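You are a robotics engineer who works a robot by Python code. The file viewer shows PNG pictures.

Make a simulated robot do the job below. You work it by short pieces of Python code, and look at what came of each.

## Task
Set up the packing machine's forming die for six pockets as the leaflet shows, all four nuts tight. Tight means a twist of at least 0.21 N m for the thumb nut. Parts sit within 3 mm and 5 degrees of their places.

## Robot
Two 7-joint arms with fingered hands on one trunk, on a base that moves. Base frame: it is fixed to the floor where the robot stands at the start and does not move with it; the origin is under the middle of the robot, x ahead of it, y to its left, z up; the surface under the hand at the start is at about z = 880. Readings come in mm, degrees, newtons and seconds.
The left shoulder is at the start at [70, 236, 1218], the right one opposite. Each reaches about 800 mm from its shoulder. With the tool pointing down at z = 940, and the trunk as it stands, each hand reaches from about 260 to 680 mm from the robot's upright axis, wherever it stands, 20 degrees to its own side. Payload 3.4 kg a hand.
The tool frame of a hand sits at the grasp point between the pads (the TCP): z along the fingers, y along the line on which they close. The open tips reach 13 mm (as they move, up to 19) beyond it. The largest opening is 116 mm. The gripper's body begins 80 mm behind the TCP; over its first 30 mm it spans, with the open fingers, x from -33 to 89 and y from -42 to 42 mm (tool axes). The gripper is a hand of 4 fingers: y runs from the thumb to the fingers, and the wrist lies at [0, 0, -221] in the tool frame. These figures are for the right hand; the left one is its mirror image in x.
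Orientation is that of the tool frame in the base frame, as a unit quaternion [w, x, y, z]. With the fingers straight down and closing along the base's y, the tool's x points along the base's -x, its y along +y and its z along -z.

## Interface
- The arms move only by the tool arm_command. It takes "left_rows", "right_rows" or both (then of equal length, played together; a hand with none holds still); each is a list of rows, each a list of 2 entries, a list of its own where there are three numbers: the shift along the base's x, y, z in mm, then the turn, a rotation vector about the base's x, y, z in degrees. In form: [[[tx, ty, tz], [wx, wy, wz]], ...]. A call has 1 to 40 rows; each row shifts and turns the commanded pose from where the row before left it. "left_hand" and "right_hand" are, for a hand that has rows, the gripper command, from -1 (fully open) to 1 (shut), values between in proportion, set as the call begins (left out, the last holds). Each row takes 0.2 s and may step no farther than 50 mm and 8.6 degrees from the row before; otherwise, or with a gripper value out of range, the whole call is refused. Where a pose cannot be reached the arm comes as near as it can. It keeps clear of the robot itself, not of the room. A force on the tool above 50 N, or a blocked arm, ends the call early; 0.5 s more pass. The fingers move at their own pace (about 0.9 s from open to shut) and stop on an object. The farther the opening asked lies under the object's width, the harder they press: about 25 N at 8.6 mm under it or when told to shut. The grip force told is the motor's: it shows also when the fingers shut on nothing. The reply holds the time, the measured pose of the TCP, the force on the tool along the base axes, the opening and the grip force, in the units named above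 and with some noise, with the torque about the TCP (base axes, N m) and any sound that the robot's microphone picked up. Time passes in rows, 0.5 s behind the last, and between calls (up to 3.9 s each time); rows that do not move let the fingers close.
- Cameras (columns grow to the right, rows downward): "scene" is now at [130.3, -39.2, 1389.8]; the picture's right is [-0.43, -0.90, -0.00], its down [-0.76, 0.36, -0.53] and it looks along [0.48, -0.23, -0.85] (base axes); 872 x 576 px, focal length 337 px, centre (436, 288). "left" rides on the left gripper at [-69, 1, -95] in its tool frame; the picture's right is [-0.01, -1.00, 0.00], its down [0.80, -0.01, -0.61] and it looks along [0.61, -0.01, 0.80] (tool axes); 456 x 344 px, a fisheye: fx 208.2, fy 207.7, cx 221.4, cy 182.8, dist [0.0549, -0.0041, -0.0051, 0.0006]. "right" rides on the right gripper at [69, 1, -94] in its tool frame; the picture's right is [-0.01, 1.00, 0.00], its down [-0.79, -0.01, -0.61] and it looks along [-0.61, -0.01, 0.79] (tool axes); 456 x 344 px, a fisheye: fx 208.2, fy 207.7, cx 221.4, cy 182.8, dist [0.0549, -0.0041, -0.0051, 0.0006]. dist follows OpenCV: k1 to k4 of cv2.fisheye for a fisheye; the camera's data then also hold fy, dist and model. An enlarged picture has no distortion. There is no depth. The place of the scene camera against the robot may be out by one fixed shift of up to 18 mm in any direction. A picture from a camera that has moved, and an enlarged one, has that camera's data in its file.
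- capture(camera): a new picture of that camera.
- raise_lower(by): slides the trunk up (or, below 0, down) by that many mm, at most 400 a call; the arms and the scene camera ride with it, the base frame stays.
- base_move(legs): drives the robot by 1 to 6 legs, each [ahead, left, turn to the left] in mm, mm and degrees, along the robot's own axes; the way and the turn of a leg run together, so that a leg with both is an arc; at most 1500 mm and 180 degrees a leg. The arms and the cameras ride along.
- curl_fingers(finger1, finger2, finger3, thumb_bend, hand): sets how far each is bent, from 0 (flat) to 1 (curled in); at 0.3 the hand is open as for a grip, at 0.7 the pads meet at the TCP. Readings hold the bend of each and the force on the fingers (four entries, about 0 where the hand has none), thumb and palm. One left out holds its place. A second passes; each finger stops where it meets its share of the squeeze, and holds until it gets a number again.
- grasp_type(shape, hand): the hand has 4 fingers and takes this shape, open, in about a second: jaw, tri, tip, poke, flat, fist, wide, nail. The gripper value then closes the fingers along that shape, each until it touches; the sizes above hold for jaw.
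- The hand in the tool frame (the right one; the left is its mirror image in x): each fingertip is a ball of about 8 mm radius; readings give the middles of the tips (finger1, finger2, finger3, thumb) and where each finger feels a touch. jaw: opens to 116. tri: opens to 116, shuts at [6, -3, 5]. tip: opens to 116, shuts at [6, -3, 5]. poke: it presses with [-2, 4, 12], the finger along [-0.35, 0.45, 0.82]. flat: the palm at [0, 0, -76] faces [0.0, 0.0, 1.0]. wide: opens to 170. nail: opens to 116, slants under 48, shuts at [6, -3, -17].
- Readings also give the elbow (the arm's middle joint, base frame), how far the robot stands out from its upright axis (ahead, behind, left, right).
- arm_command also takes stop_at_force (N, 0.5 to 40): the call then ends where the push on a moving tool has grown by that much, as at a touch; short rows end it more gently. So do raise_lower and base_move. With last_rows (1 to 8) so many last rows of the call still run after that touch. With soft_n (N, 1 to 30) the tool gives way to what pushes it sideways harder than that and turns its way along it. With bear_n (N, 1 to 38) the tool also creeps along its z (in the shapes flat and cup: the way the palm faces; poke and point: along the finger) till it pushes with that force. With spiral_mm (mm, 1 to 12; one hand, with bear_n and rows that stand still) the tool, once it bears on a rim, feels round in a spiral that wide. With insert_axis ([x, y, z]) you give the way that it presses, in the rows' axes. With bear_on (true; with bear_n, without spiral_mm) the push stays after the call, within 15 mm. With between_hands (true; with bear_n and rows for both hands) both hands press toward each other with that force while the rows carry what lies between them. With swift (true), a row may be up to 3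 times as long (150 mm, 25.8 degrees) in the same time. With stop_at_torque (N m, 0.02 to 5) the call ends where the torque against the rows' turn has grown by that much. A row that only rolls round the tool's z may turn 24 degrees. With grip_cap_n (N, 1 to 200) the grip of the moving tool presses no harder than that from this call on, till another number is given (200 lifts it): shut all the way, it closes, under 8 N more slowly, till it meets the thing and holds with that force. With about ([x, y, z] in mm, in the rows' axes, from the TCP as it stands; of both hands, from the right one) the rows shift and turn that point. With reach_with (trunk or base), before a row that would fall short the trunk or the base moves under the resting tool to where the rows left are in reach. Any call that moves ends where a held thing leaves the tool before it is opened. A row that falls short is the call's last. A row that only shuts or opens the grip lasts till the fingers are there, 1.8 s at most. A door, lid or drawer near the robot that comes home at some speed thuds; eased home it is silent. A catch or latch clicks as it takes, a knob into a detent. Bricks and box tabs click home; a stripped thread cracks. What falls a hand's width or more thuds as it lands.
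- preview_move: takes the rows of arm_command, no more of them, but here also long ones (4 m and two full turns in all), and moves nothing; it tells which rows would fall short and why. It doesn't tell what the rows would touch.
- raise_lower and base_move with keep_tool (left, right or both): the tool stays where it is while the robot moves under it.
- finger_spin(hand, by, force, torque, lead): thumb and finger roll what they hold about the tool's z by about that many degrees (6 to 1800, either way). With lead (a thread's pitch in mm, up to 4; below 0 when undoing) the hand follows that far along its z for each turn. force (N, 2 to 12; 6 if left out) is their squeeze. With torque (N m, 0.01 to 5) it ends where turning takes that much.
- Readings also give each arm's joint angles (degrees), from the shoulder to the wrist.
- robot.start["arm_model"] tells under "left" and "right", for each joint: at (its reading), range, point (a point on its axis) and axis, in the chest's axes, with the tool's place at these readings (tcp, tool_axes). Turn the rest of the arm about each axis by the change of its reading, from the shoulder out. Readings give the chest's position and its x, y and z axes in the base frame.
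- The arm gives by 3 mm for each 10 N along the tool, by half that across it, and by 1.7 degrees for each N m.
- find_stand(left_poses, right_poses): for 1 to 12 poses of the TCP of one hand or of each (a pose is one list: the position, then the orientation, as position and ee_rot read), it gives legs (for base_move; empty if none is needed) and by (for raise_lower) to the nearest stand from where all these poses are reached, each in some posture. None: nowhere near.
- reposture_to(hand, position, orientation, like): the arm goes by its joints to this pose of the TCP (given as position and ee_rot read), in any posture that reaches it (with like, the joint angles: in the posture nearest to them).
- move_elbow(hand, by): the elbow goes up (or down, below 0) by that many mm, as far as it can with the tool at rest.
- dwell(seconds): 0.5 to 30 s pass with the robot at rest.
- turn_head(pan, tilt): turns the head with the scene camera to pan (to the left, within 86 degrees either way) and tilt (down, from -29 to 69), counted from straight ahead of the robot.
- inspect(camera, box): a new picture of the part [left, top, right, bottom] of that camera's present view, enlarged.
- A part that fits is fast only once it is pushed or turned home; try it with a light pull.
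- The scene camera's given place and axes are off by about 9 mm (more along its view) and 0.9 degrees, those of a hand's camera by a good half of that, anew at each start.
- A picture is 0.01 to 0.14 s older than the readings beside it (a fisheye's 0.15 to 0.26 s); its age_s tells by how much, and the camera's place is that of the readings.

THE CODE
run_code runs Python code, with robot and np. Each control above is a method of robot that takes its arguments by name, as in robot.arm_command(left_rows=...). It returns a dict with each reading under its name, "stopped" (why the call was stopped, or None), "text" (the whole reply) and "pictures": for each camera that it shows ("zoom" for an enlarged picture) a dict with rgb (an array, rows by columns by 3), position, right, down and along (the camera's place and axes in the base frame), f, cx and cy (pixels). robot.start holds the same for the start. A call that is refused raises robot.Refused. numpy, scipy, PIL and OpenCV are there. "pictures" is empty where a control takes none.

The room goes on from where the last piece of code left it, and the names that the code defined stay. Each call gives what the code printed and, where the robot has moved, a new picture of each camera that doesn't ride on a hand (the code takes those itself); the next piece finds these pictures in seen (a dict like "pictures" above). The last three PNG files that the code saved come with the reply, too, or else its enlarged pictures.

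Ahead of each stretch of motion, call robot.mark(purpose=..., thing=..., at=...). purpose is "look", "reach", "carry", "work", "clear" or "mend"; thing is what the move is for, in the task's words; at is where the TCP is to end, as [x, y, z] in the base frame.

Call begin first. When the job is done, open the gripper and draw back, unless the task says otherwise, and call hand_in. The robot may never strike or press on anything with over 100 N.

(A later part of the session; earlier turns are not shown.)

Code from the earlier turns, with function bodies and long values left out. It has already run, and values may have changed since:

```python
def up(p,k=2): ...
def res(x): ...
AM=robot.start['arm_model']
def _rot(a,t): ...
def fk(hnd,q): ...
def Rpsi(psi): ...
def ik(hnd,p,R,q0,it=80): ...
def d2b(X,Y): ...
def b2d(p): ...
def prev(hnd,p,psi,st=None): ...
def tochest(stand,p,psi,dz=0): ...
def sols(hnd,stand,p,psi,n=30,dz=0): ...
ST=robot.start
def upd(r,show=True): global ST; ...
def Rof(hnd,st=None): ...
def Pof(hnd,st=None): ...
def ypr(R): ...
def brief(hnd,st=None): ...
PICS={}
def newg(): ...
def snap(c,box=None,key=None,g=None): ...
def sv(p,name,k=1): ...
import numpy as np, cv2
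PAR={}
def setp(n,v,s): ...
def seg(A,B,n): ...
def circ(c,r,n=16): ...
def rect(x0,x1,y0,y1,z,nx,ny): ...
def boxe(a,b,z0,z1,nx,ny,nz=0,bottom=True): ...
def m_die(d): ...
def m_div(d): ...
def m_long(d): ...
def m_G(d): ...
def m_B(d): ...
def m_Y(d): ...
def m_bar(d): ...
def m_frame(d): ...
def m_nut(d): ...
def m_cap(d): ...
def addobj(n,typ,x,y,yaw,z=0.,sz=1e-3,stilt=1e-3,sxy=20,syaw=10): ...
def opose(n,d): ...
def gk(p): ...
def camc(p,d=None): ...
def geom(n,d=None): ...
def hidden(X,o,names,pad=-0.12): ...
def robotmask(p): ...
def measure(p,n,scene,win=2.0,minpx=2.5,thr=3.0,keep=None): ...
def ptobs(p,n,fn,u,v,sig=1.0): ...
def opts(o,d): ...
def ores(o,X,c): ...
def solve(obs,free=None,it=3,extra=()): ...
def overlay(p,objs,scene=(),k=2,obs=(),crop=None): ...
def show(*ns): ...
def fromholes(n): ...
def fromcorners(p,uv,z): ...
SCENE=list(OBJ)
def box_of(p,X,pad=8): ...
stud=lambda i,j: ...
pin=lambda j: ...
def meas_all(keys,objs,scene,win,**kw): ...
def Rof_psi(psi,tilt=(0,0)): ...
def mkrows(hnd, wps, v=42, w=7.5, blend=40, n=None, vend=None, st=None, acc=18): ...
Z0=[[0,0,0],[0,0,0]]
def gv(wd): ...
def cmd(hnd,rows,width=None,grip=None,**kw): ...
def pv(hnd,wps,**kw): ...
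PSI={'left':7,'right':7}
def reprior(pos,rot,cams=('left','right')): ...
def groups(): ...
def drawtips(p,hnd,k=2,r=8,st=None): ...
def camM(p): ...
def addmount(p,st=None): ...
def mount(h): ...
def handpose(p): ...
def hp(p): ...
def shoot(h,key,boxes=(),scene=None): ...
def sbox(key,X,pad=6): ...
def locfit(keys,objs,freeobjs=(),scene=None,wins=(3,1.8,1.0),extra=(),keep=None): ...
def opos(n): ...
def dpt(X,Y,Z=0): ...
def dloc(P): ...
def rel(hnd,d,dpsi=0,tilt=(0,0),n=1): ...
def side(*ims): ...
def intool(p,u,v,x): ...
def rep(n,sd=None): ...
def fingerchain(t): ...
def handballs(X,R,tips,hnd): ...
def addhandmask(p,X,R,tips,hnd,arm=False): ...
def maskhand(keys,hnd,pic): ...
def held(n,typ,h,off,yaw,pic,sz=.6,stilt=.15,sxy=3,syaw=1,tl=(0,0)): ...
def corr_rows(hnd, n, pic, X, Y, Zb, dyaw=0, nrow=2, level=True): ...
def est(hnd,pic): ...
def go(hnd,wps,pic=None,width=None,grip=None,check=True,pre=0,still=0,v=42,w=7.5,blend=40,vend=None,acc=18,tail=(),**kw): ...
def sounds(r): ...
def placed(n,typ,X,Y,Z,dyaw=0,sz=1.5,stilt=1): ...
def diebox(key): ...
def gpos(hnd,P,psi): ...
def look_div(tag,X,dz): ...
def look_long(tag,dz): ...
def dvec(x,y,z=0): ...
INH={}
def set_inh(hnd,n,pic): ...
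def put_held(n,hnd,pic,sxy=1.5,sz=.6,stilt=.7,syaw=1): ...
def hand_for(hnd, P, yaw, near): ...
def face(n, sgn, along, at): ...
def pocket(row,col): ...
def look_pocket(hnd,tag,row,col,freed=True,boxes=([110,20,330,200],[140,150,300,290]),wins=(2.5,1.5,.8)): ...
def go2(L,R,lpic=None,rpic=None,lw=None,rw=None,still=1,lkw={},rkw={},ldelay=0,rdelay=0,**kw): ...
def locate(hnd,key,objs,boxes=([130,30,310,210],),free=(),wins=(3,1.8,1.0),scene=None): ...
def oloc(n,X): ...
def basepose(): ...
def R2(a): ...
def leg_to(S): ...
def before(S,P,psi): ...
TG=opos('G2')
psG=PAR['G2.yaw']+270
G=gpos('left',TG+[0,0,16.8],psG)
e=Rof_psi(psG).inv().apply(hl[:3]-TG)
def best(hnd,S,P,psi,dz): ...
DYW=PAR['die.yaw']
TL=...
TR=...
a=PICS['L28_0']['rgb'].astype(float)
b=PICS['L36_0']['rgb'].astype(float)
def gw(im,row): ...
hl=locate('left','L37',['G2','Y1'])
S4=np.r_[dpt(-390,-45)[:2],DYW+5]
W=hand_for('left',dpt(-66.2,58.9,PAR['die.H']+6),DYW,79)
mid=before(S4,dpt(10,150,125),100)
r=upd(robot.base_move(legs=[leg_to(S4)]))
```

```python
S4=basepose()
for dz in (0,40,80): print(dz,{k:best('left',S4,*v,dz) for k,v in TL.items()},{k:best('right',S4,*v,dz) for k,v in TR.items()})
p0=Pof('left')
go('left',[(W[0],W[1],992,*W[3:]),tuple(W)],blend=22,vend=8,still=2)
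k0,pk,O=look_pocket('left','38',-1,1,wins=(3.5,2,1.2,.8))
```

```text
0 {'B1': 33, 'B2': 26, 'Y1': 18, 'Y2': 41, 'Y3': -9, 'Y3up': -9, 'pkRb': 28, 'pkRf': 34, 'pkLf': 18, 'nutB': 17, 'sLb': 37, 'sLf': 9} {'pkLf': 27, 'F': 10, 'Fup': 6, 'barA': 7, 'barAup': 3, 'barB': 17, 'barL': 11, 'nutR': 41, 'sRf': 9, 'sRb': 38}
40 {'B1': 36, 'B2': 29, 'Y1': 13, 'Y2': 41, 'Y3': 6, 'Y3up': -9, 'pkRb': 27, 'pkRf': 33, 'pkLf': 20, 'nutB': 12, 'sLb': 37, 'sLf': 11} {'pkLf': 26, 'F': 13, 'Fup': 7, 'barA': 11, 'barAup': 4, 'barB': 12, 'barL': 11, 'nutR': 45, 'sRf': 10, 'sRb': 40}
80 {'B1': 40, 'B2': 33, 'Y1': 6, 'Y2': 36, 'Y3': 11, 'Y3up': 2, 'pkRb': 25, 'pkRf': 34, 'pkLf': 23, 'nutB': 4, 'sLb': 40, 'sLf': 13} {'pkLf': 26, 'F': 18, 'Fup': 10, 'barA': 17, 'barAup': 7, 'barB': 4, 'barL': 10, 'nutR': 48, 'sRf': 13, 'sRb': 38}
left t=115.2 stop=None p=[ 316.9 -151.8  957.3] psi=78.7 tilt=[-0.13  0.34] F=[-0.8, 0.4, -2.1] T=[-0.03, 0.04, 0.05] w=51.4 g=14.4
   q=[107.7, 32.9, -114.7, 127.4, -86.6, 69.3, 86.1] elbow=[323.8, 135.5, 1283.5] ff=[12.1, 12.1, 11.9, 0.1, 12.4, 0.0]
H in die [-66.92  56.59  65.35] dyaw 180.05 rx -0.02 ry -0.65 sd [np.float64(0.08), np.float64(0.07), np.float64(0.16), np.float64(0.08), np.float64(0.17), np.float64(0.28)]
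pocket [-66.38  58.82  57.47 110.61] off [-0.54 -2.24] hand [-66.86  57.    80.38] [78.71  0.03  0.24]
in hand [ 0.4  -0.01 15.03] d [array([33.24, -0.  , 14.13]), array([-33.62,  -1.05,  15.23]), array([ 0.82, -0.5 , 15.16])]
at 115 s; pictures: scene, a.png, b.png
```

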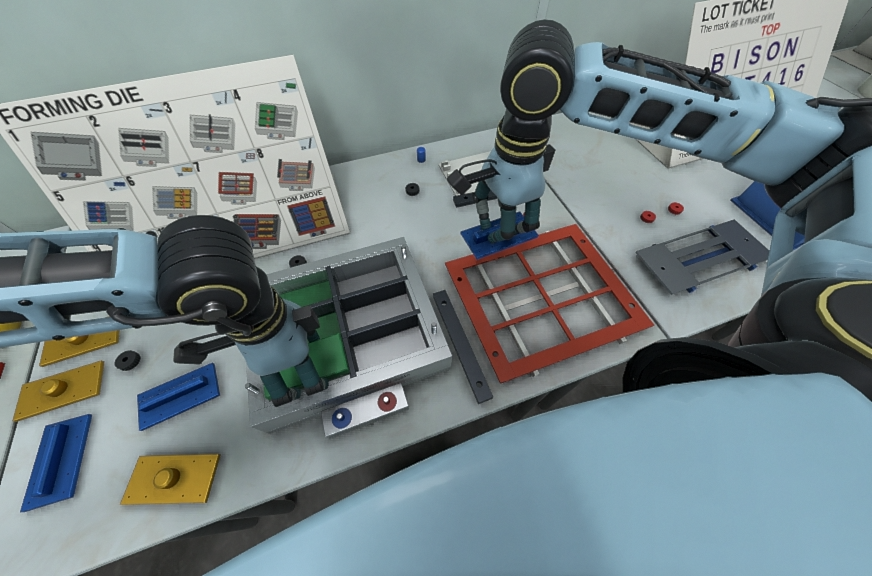

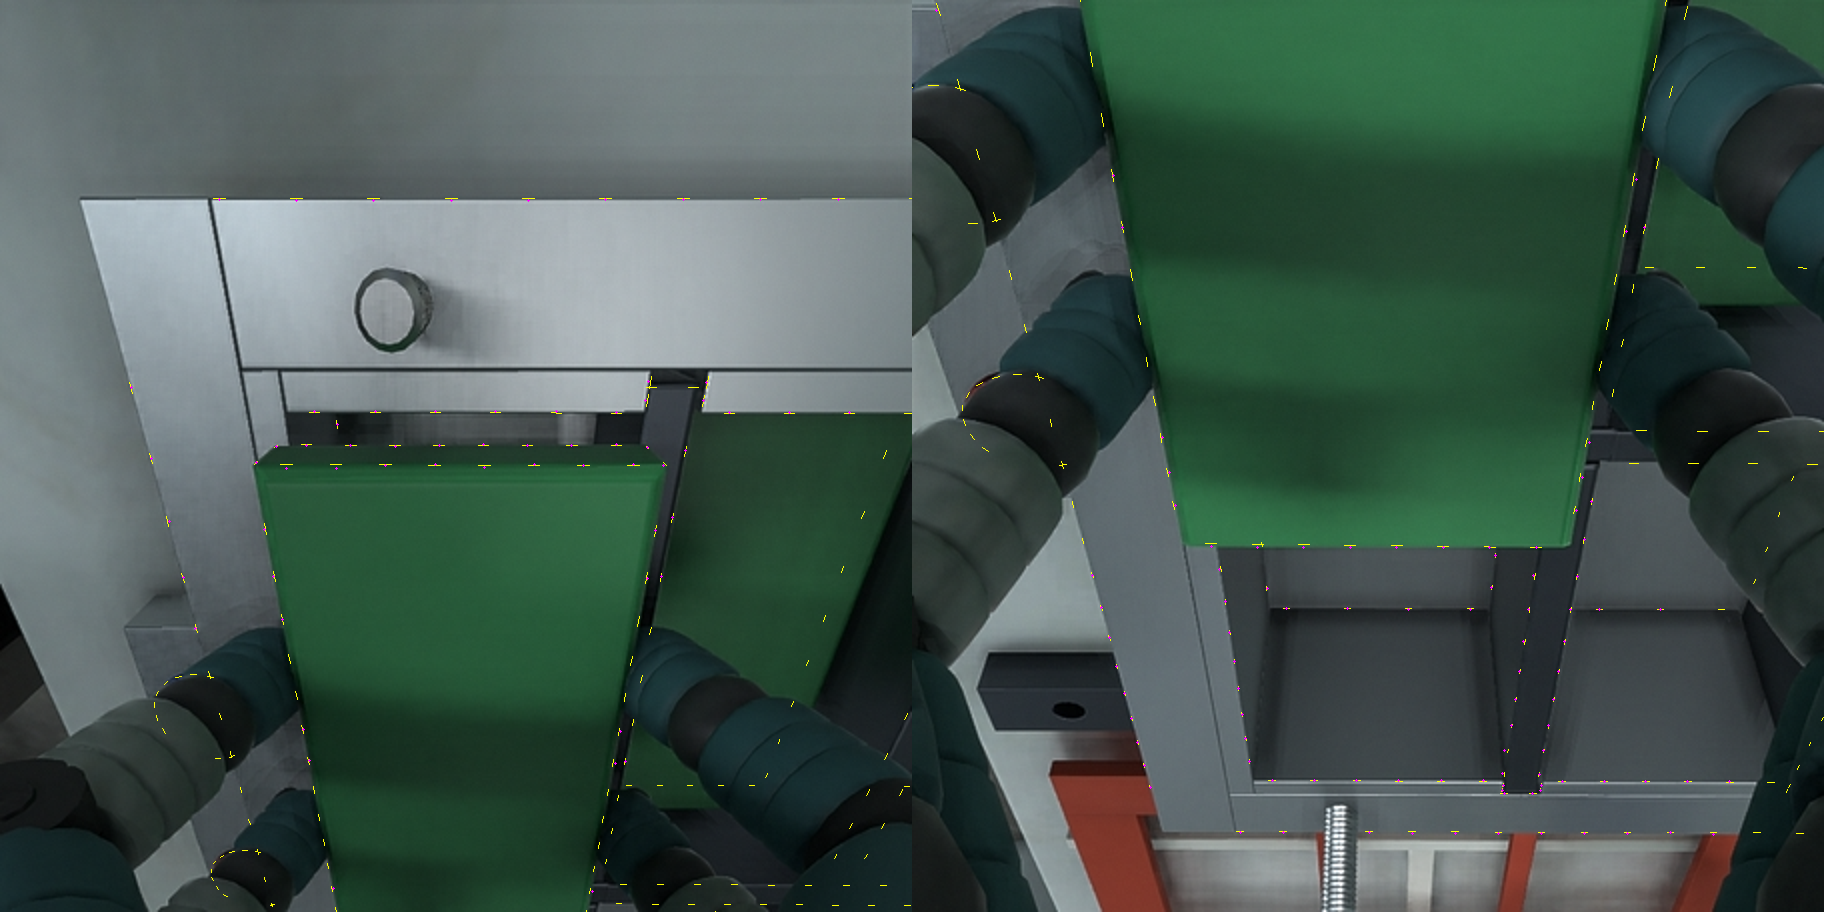

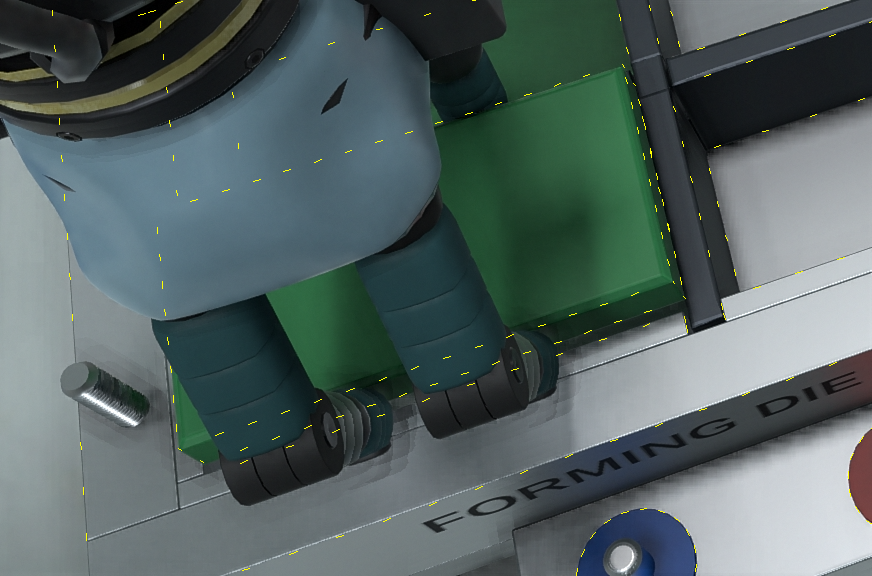

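```python
cmd('left',corr_rows('left','H',k0,pk[0],pk[1],59.6,level=False)+[Z0]*2)
k0,pk,O=look_pocket('left','39',-1,1); e=dloc(opos('H'))[:2]-pk[:2]
if abs(e[0])>.35 or abs(e[1])>.6:
    cmd('left',rel('left',dvec(-e[0],-e[1],0))+[Z0]*2)
    k0,pk,O=look_pocket('left','40',-1,1); e=dloc(opos('H'))[:2]-pk[:2]
if abs(e[0])<.4 and abs(e[1])<.7 and dloc(opos('H'))[2]<60.2:
    robot.mark(purpose='clear',thing='green spacer',at=(Pof('left')+[0,0,40]).tolist())
    cmd('left',[Z0]*2,width=65)
    hl=locate('left','L41',['die','d1','d2','d3'],boxes=[[110,20,330,240]]); sv(PICS['L41_0'],'c.png',2)
```

```text
corr [ 0.97  2.09 -5.75] [ 0.    0.   -0.05]
left t=116.1 stop=None p=[ 319.3 -151.4  952.8] psi=78.7 tilt=[-0.04  0.41] F=[-1.3, 0.1, 2.8] T=[0.09, 0.16, 0.05] w=51.4 g=14.0
   q=[107.0, 32.8, -115.2, 126.6, -87.3, 68.8, 85.7] elbow=[324.0, 134.7, 1279.5] ff=[15.1, 13.9, 12.1, 0.0, 12.6, 0.0]
H in die [-64.99  57.62  58.99] dyaw 180.36 rx -0.23 ry -0.51 sd [np.float64(0.08), np.float64(0.06), np.float64(0.14), np.float64(0.07), np.float64(0.14), np.float64(0.26)]
pocket [-66.33  58.79  57.58 110.67] off [ 1.34 -1.18] hand [-65.05  58.21  74.11] [78.81 -0.07  0.37]
in hand [ 0.56 -0.16 15.12] d [array([33.22,  0.  , 14.18]), array([-33.53,  -1.2 ,  15.1 ]), array([ 0.83, -0.47, 15.08])]
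left t=116.9 stop=None p=[ 318.7 -149.5  952.5] psi=78.7 tilt=[-0.04  0.41] F=[0.6, -0.4, 0.4] T=[-0.01, 0.05, 0.01] w=51.4 g=14.2
   q=[107.1, 33.1, -115.3, 127.1, -87.4, 68.9, 85.9] elbow=[322.8, 138.6, 1285.3] ff=[14.6, 13.6, 12.5, 0.0, 13.1, 0.0]
H in die [-65.84  58.68  58.97] dyaw 180.21 rx 0.00 ry -0.41 sd [np.float64(0.08), np.float64(0.06), np.float64(0.15), np.float64(0.08), np.float64(0.16), np.float64(0.26)]
pocket [-66.36  58.84  57.52 110.57] off [ 0.51 -0.16] hand [-65.91  59.12  73.9 ] [78.77 -0.03  0.42]
in hand [ 0.41 -0.18 14.94] d [array([33.22,  0.  , 14.19]), array([-33.54,  -1.02,  15.1 ]), array([ 0.93, -0.45, 14.91])]
at 117 s; pictures: scene, a.png, b.png
```

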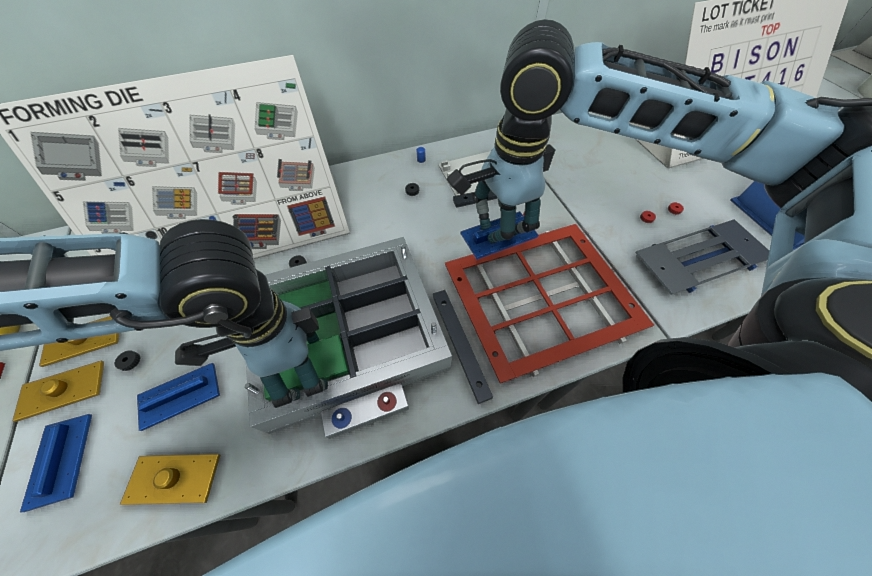

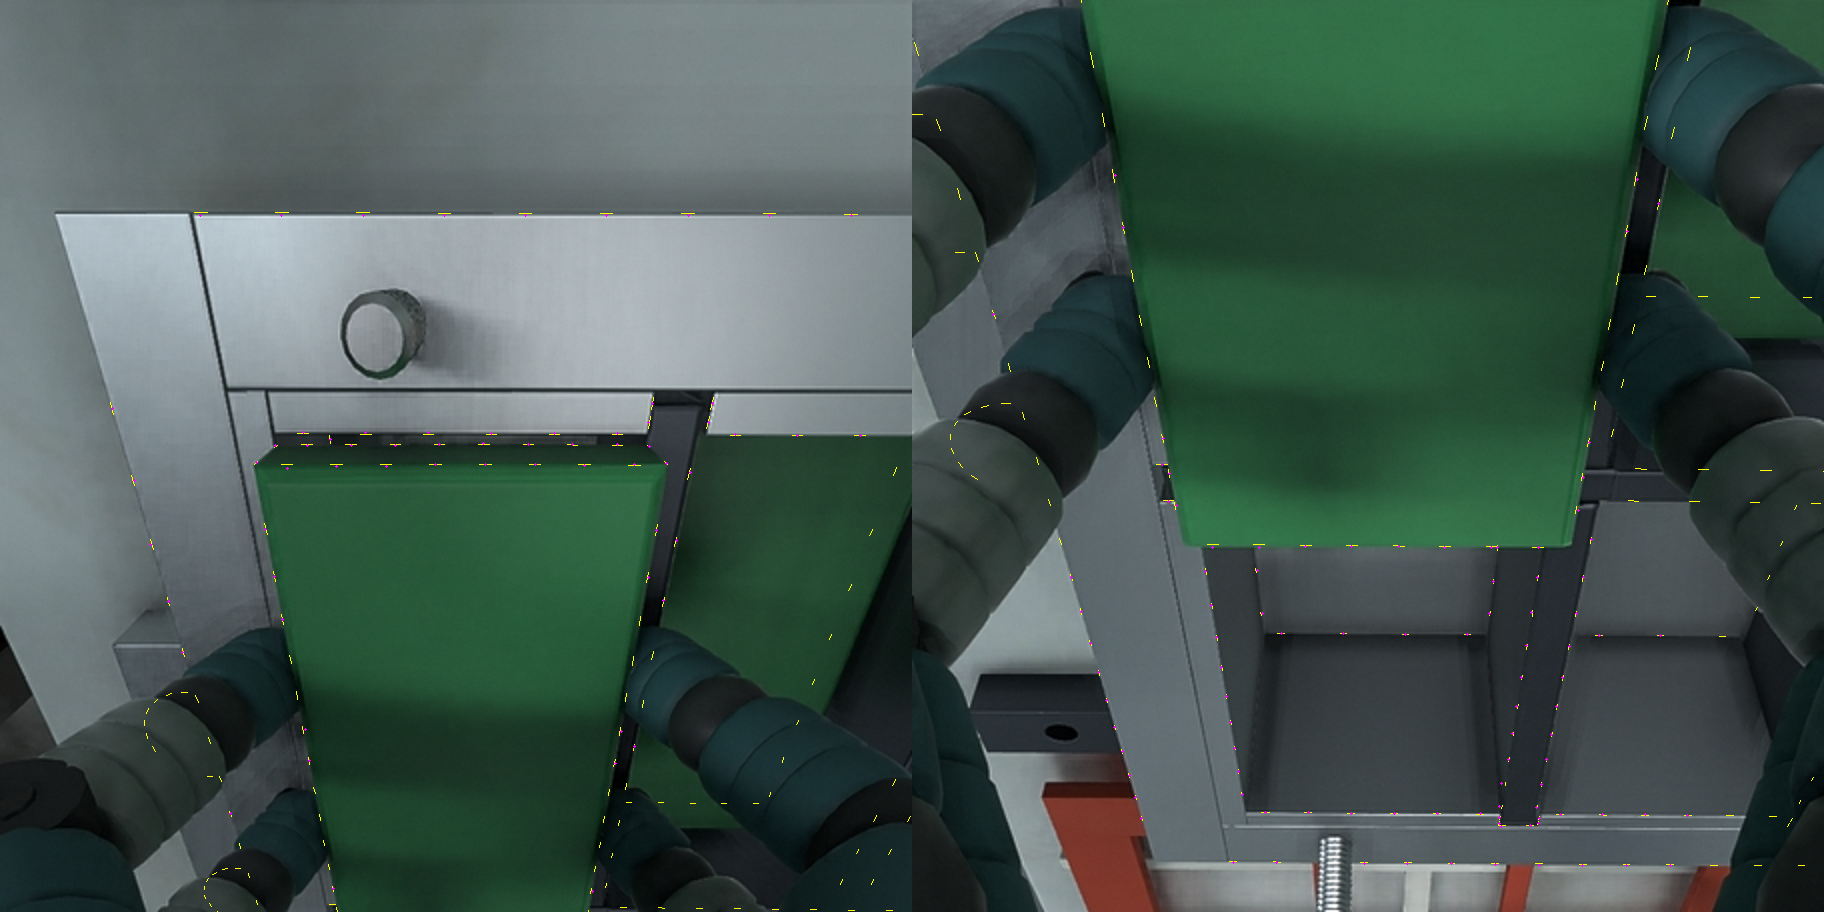

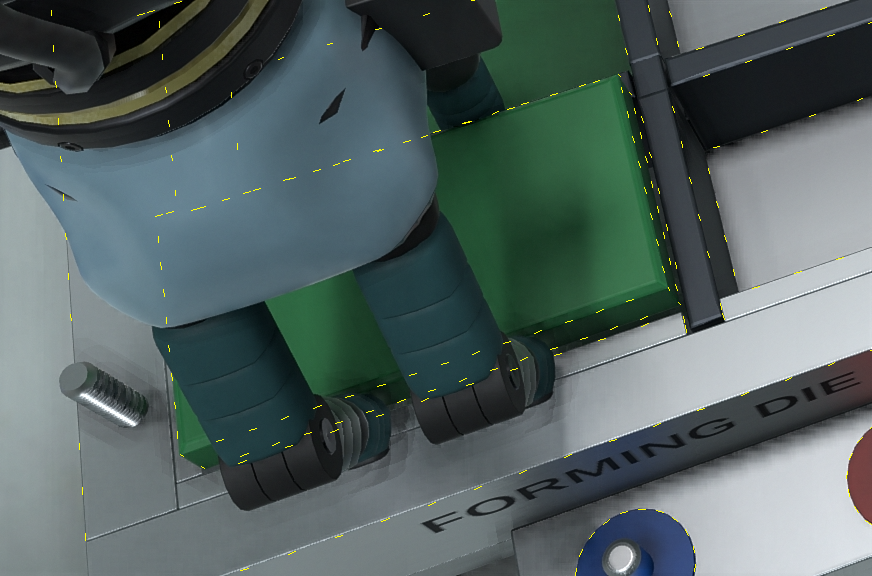

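```python
cmd('left',rel('left',dvec(-.55,.1,.2),-.15)+[Z0]*2)
k0,pk,O=look_pocket('left','41',-1,1); e=dloc(opos('H'))[:2]-pk[:2]
if abs(e[0])<.45 and abs(e[1])<.7:
    robot.mark(purpose='clear',thing='green spacer',at=(Pof('left')+[0,0,40]).tolist())
    cmd('left',[Z0]*2,width=65)
    hl=locate('left','L42',['die','d1','d2','d3'],boxes=[[110,20,330,240]]); sv(PICS['L42_0'],'c.png',2)
```

```text
left t=117.6 stop=None p=[ 318.7 -149.2  952.5] psi=78.7 tilt=[-0.04  0.41] F=[-0.6, -0.9, 1.3] T=[0.06, 0.12, 0.02] w=51.4 g=14.4
   q=[107.1, 33.2, -115.3, 127.1, -87.5, 68.8, 85.8] elbow=[322.8, 138.6, 1285.3] ff=[14.4, 13.5, 12.4, 0.0, 13.0, 0.0]
H in die [-66.16  59.11  58.99] dyaw 180.36 rx -0.01 ry -0.35 sd [np.float64(0.08), np.float64(0.06), np.float64(0.15), np.float64(0.08), np.float64(0.16), np.float64(0.25)]
pocket [-66.39  58.85  57.44 110.55] off [0.23 0.26] hand [-66.27  59.69  73.99] [78.8  -0.01  0.41]
in hand [ 0.56 -0.21 15.  ] d [array([33.2,  0. , 14.2]), array([-33.63,  -1.18,  15.1 ]), array([ 0.85, -0.44, 15.05])]
left t=119.3 stop=None p=[ 317.2 -148.9  951.5] psi=78.7 tilt=[-0.02  0.57] F=[1.0, -0.3, 3.5] T=[0.1, 0.15, -0.02] w=66.4 g=0.1
   q=[107.1, 33.3, -115.4, 127.2, -87.5, 68.9, 85.7] elbow=[323.7, 138.4, 1281.9] ff=[3.1, 0.0, 0.1, 0.1, 0.0, 0.0]
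at 119 s; pictures: scene, a.png, b.png, c.png
```

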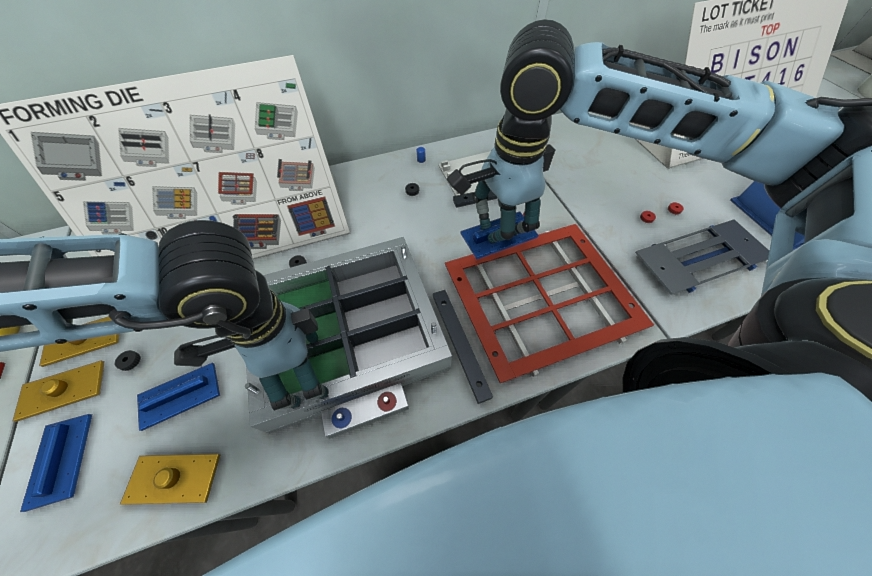

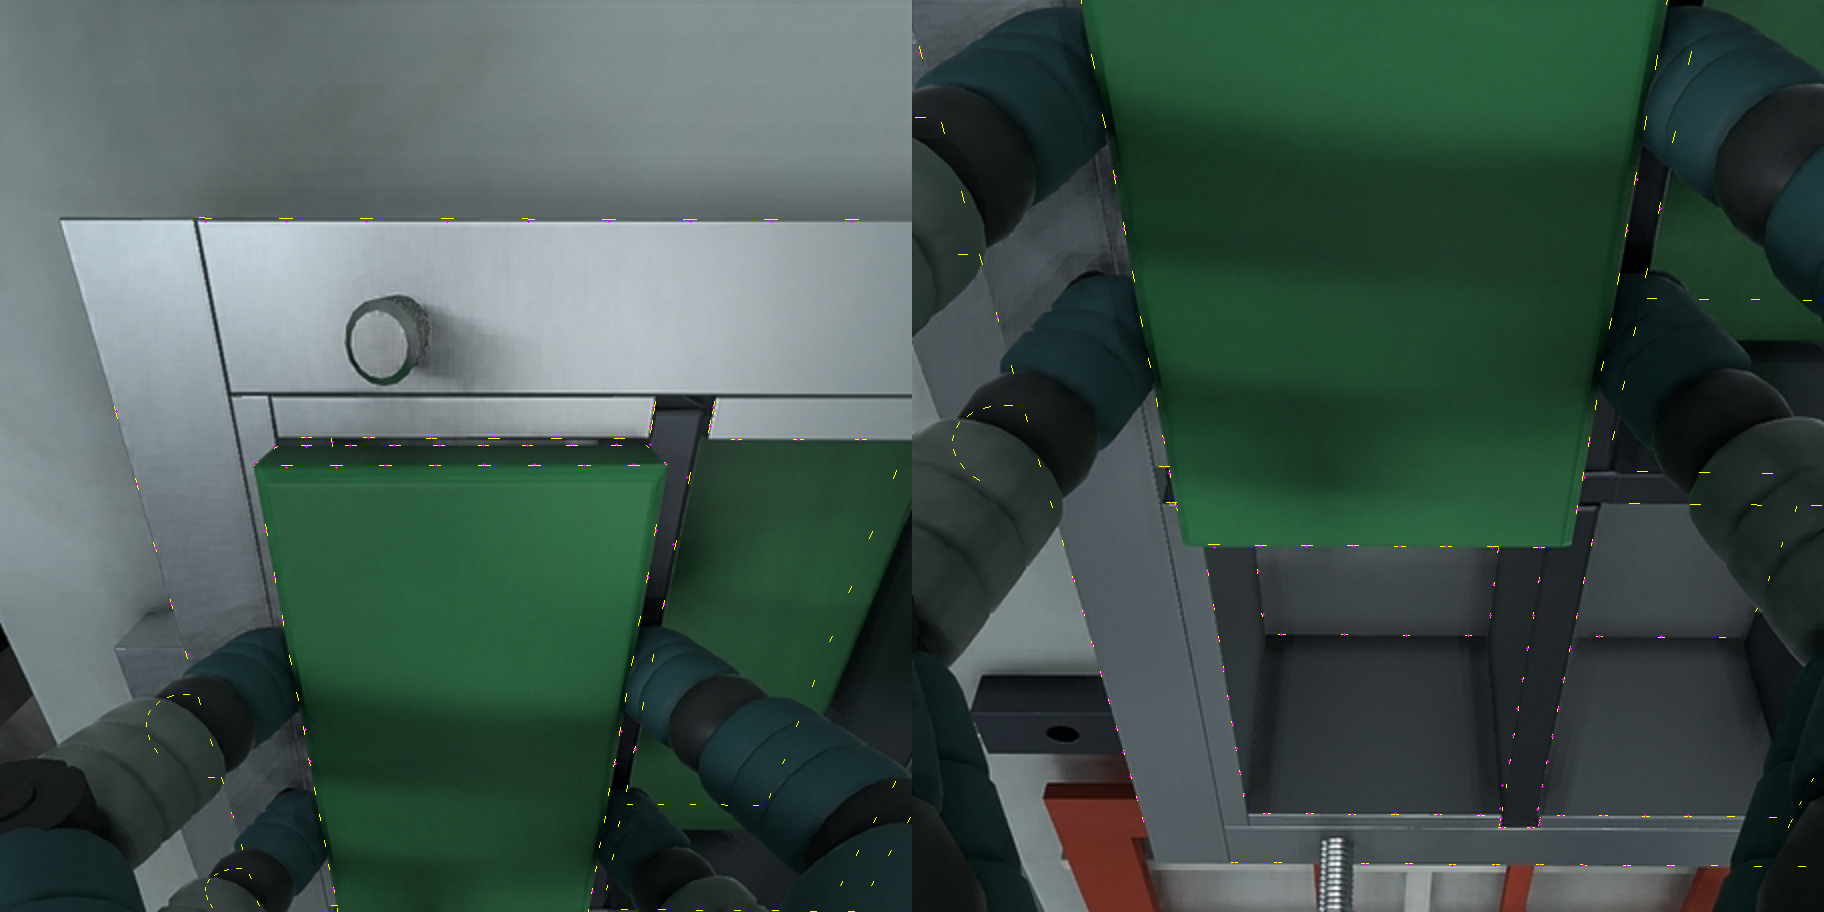

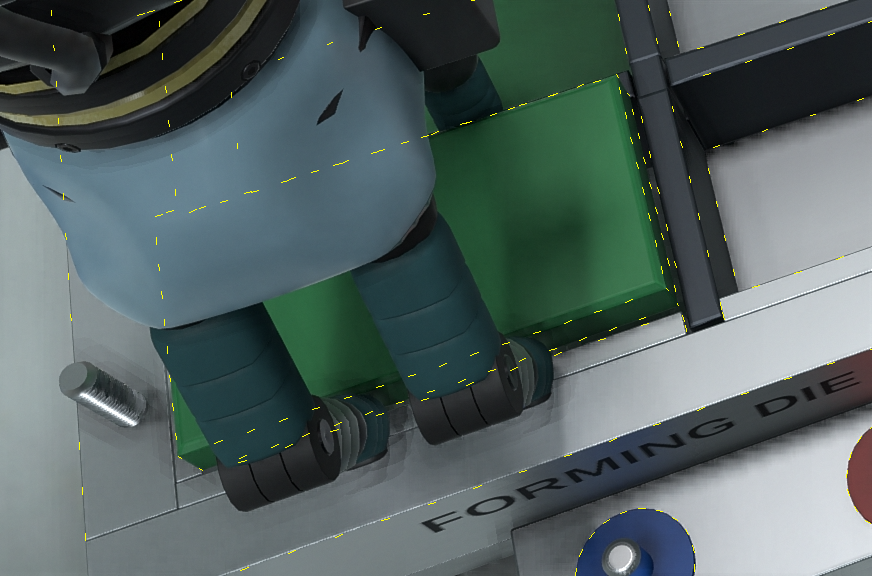

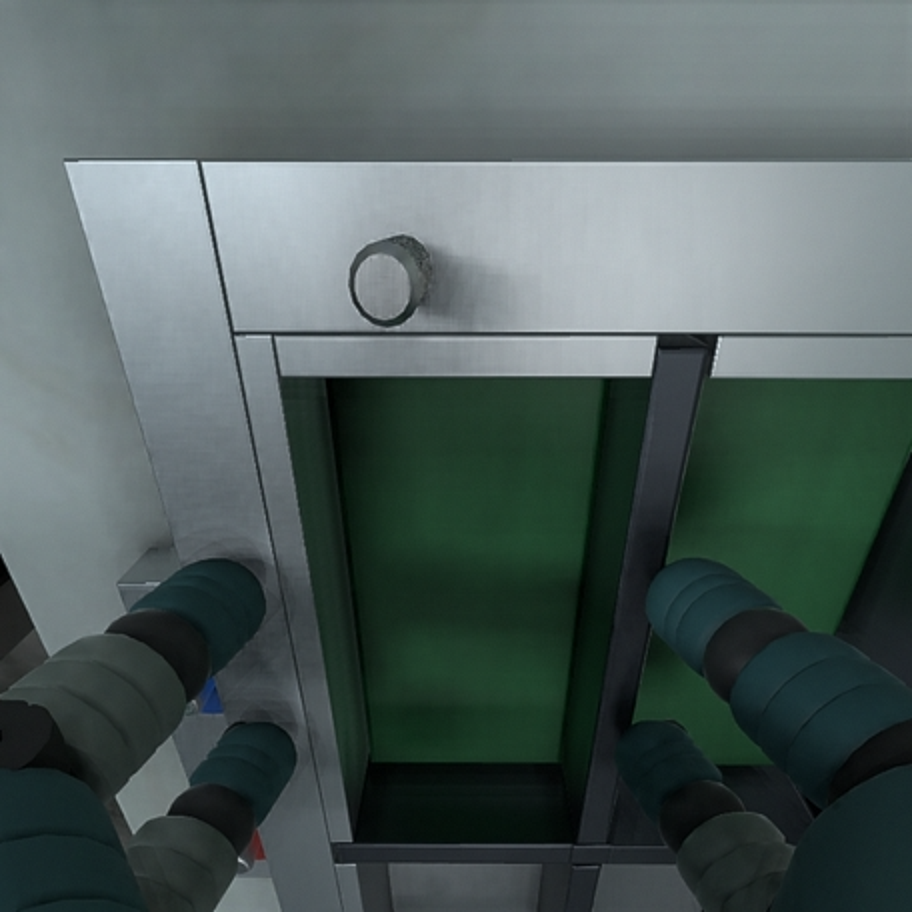

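```python
placed('g_front','G',-66.3,59,14.3)
r=upd(robot.raise_lower(by=45)); brief('left'); brief('right'); sounds(r)
TB=opos('B1'); psB=PAR['B1.yaw']+90; GB=gpos('left',TB+[0,0,23.5],psB); p0=Pof('left')
robot.mark(purpose='reach',thing='blue insert',at=GB.tolist())
go('left',[(GB[0],GB[1],995,psB),(*(GB+[0,0,26]),psB)],width=26,blend=45,vend=8,still=1)
hl=locate('left','L43',['B1','B2','Y2','Y1','nutL']); print(Rof_psi(psB).inv().apply(hl[:3]-TB),hl[3:]); overlay(PICS['L43'],SCENE).save('a.png')
diebox('S43'); locfit(['S43'],['die','d1','d2','d3']); overlay(PICS['S43'],['die','d1','d2','d3','g_front','g_mid','g_back'],k=2).save('b.png')
```

```text
left t=120.4 stop=None p=[ 318.8 -149.3  994.5] psi=78.8 tilt=[0.03 0.32] F=[-0.7, 0.6, 0.1] T=[-0.01, -0.01, 0.0] w=64.7 g=0.1
   q=[107.5, 33.4, -115.3, 127.4, -87.2, 68.9, 85.8] elbow=[322.4, 139.4, 1326.9] ff=[0.0, 0.1, 0.1, 0.0, 0.1, 0.0]
right t=120.4 stop=None p=[ 341.1 -493.7 1056.2] psi=-97.1 tilt=[ 0.4  -0.11] F=[0.3, -0.1, -2.1] T=[-0.05, 0.0, -0.01] w=7.7 g=13.5
   q=[71.8, 69.1, -67.1, 123.2, 87.9, -98.0, 52.8] elbow=[106.3, -687.6, 1235.9] ff=[12.7, 11.8, 11.5, 0.1, 13.0, 0.0]
left t=124.8 stop=None p=[398.1 196.2 927.9] psi=165.5 tilt=[0.24 0.08] F=[-0.9, -0.4, -0.2] T=[0.04, -0.02, 0.0] w=26.3 g=0.0
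   q=[103.5, 90.2, -124.2, 110.5, -97.9, 70.7, 104.1] elbow=[133.8, 306.6, 1252.7] ff=[0.1, 0.0, 0.0, 0.0, 0.0, 0.1]
[ -1.25  -2.06 -49.17] [165.64   0.2   -0.01]
at 125 s; pictures: scene, a.png, b.png
```

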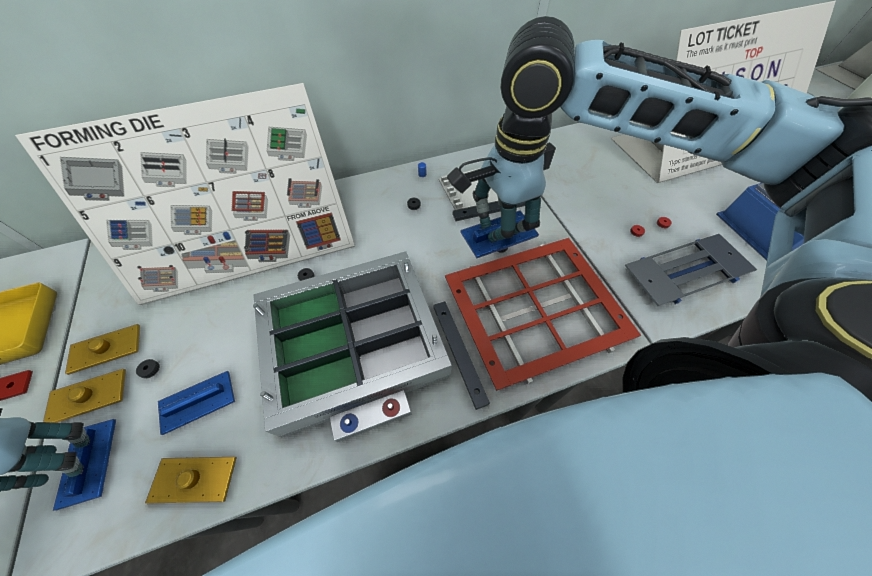

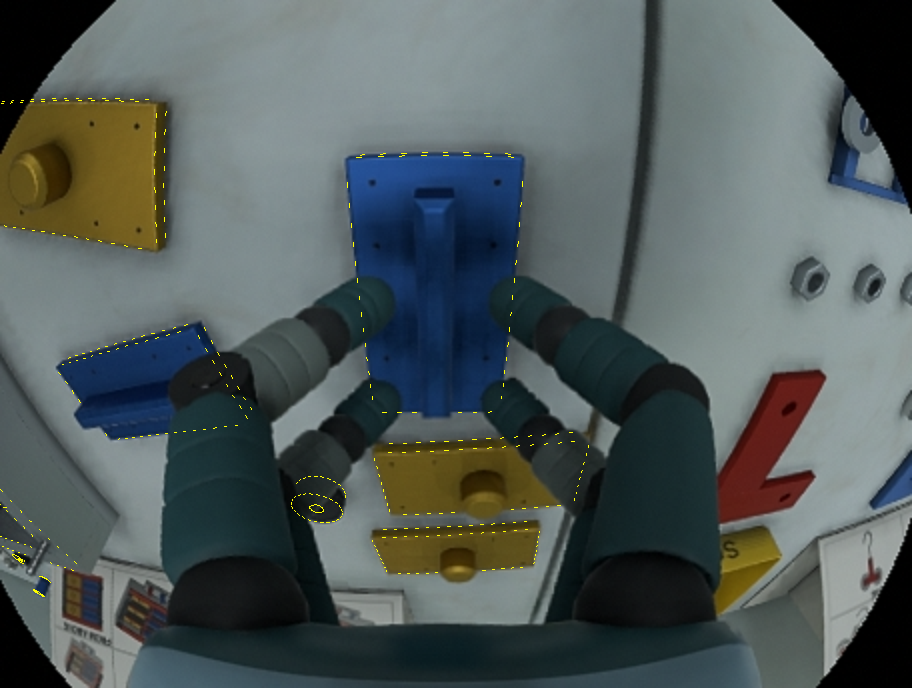

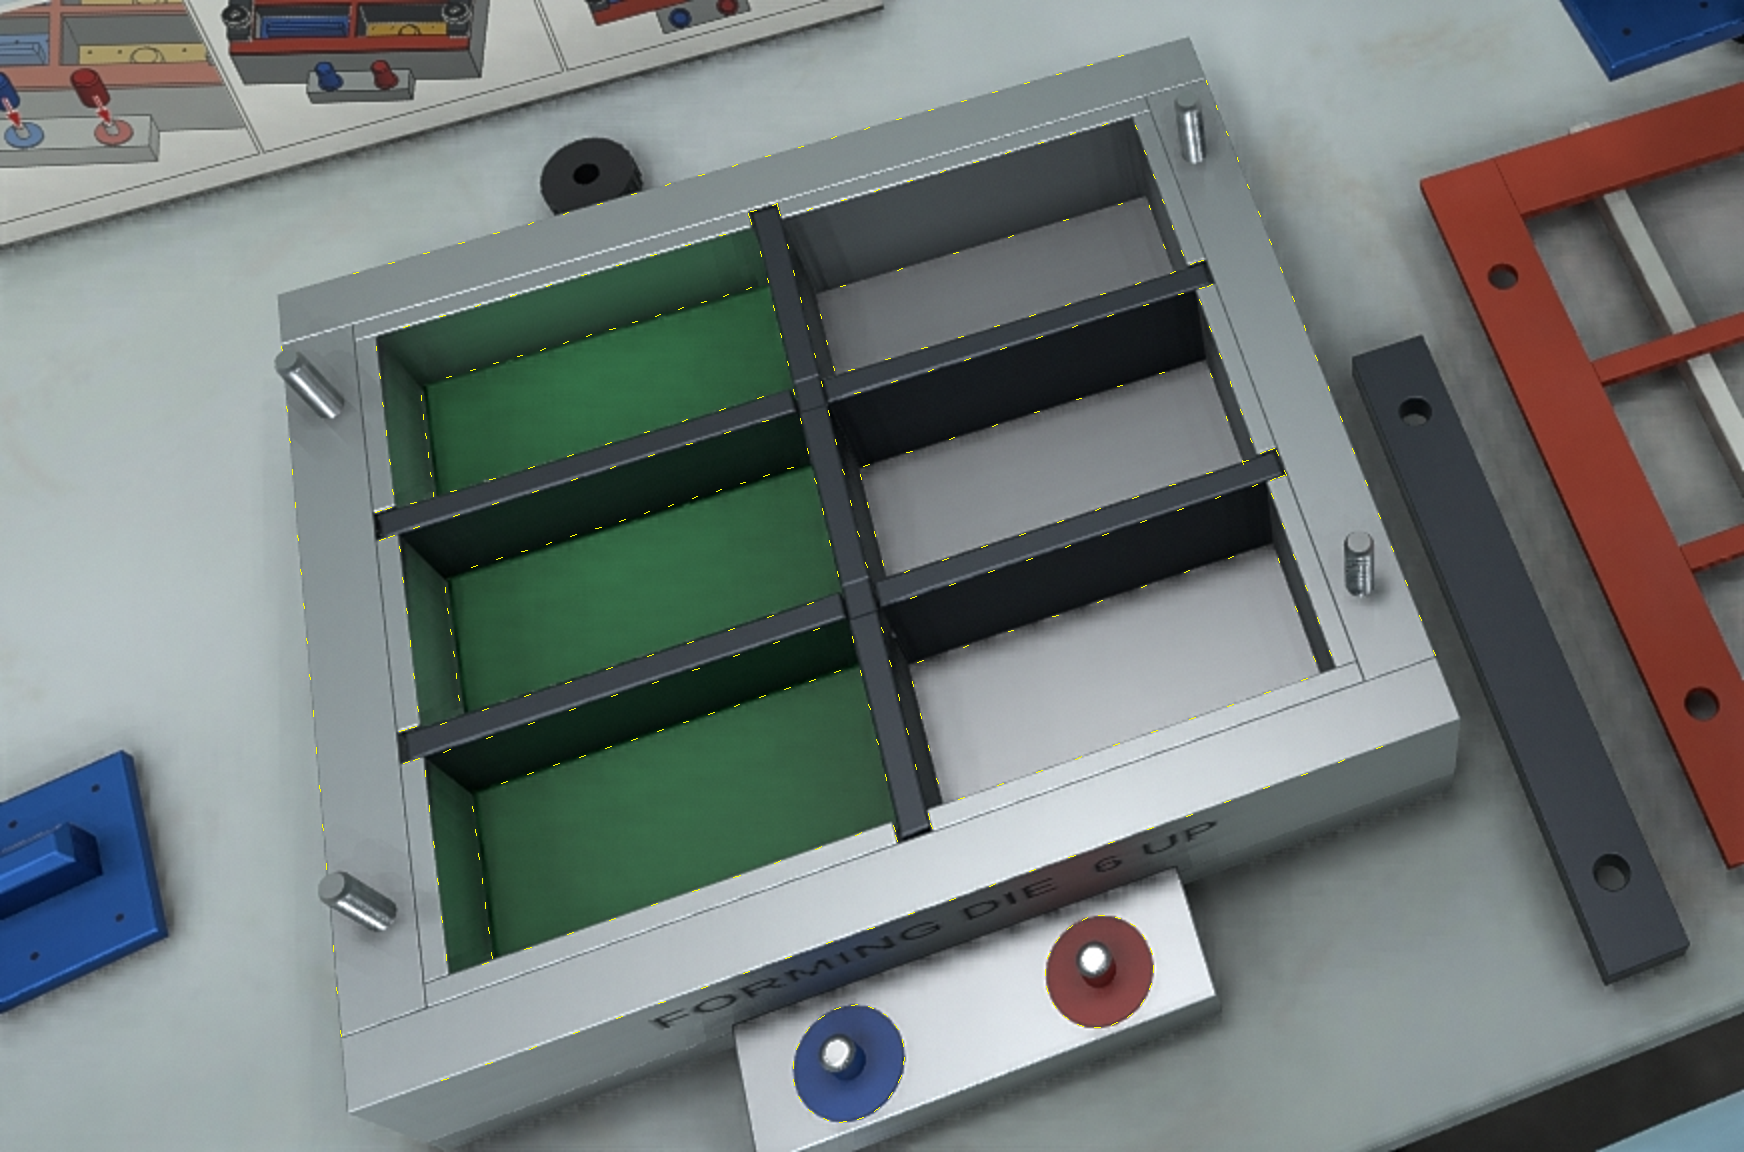

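```python
pk=pocket(1,1); W=hand_for('right',dpt(pk[0],pk[1],PAR['die.H']+6),DYW,-101); print(W)
robot.mark(purpose='carry',thing='blue insert',at=(W[:3]-[0,0,25]).tolist())
go2([(*GB,psB)],[(W[0],W[1]-40,1005,*W[3:]),(W[0],W[1],990,*W[3:]),tuple(W)],'L43',None,lkw=dict(v=8,acc=6,vend=4),rkw=dict(blend=[30,15],vend=7),still=2)
k0,pk,O=look_pocket('right','44',1,1,wins=(3.5,2,1.2,.8))
hl=locate('left','L44',['B1','B2','Y2','Y1','nutL']); print(Rof_psi(psB).inv().apply(hl[:3]-TB),hl[3:])
```

```text
[ 447.25 -176.57  965.19 -100.65   -0.24   -0.05]
left t=128.3 stop=None p=[399.9 195.4 903.5] psi=165.5 tilt=[0.24 0.08] F=[0.2, -0.9, 0.0] T=[0.0, 0.01, 0.01] w=26.3 g=0.1
   q=[100.5, 87.5, -125.8, 108.6, -98.4, 66.0, 105.2] elbow=[144.8, 302.5, 1252.7] ff=[0.0, 0.0, 0.0, 0.0, 0.0, 0.0]
right t=128.3 stop=None p=[ 446.5 -179.1  965.1] psi=-100.4 tilt=[-0.43 -0.21] F=[0.2, 0.4, -1.0] T=[0.0, -0.02, -0.02] w=7.8 g=14.6
   q=[72.4, 0.7, -81.5, 72.4, 70.2, -92.4, 73.6] elbow=[281.5, -437.1, 1186.2] ff=[13.2, 11.5, 11.2, 0.0, 13.6, 0.0]
H in die [65.92 56.74 62.57] dyaw 179.98 rx -0.41 ry -0.24 sd [np.float64(0.08), np.float64(0.07), np.float64(0.13), np.float64(0.11), np.float64(0.14), np.float64(0.23)]
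pocket [ 65.93  58.75  58.36 110.75] off [-0.02 -2.02] hand [64.6  58.69 86.06] [-100.5    -0.39   -0.14]
in hand [-1.82  1.21 23.5 ] d [array([32.8,  0. , 14.6]), array([-33.08,   0.  ,  14.84]), array([ 1.02, -0.48, 15.33])]
[  1.07  -0.26 -24.73] [165.61   0.2    0.06]
at 128 s; pictures: scene, a.png, b.png
```

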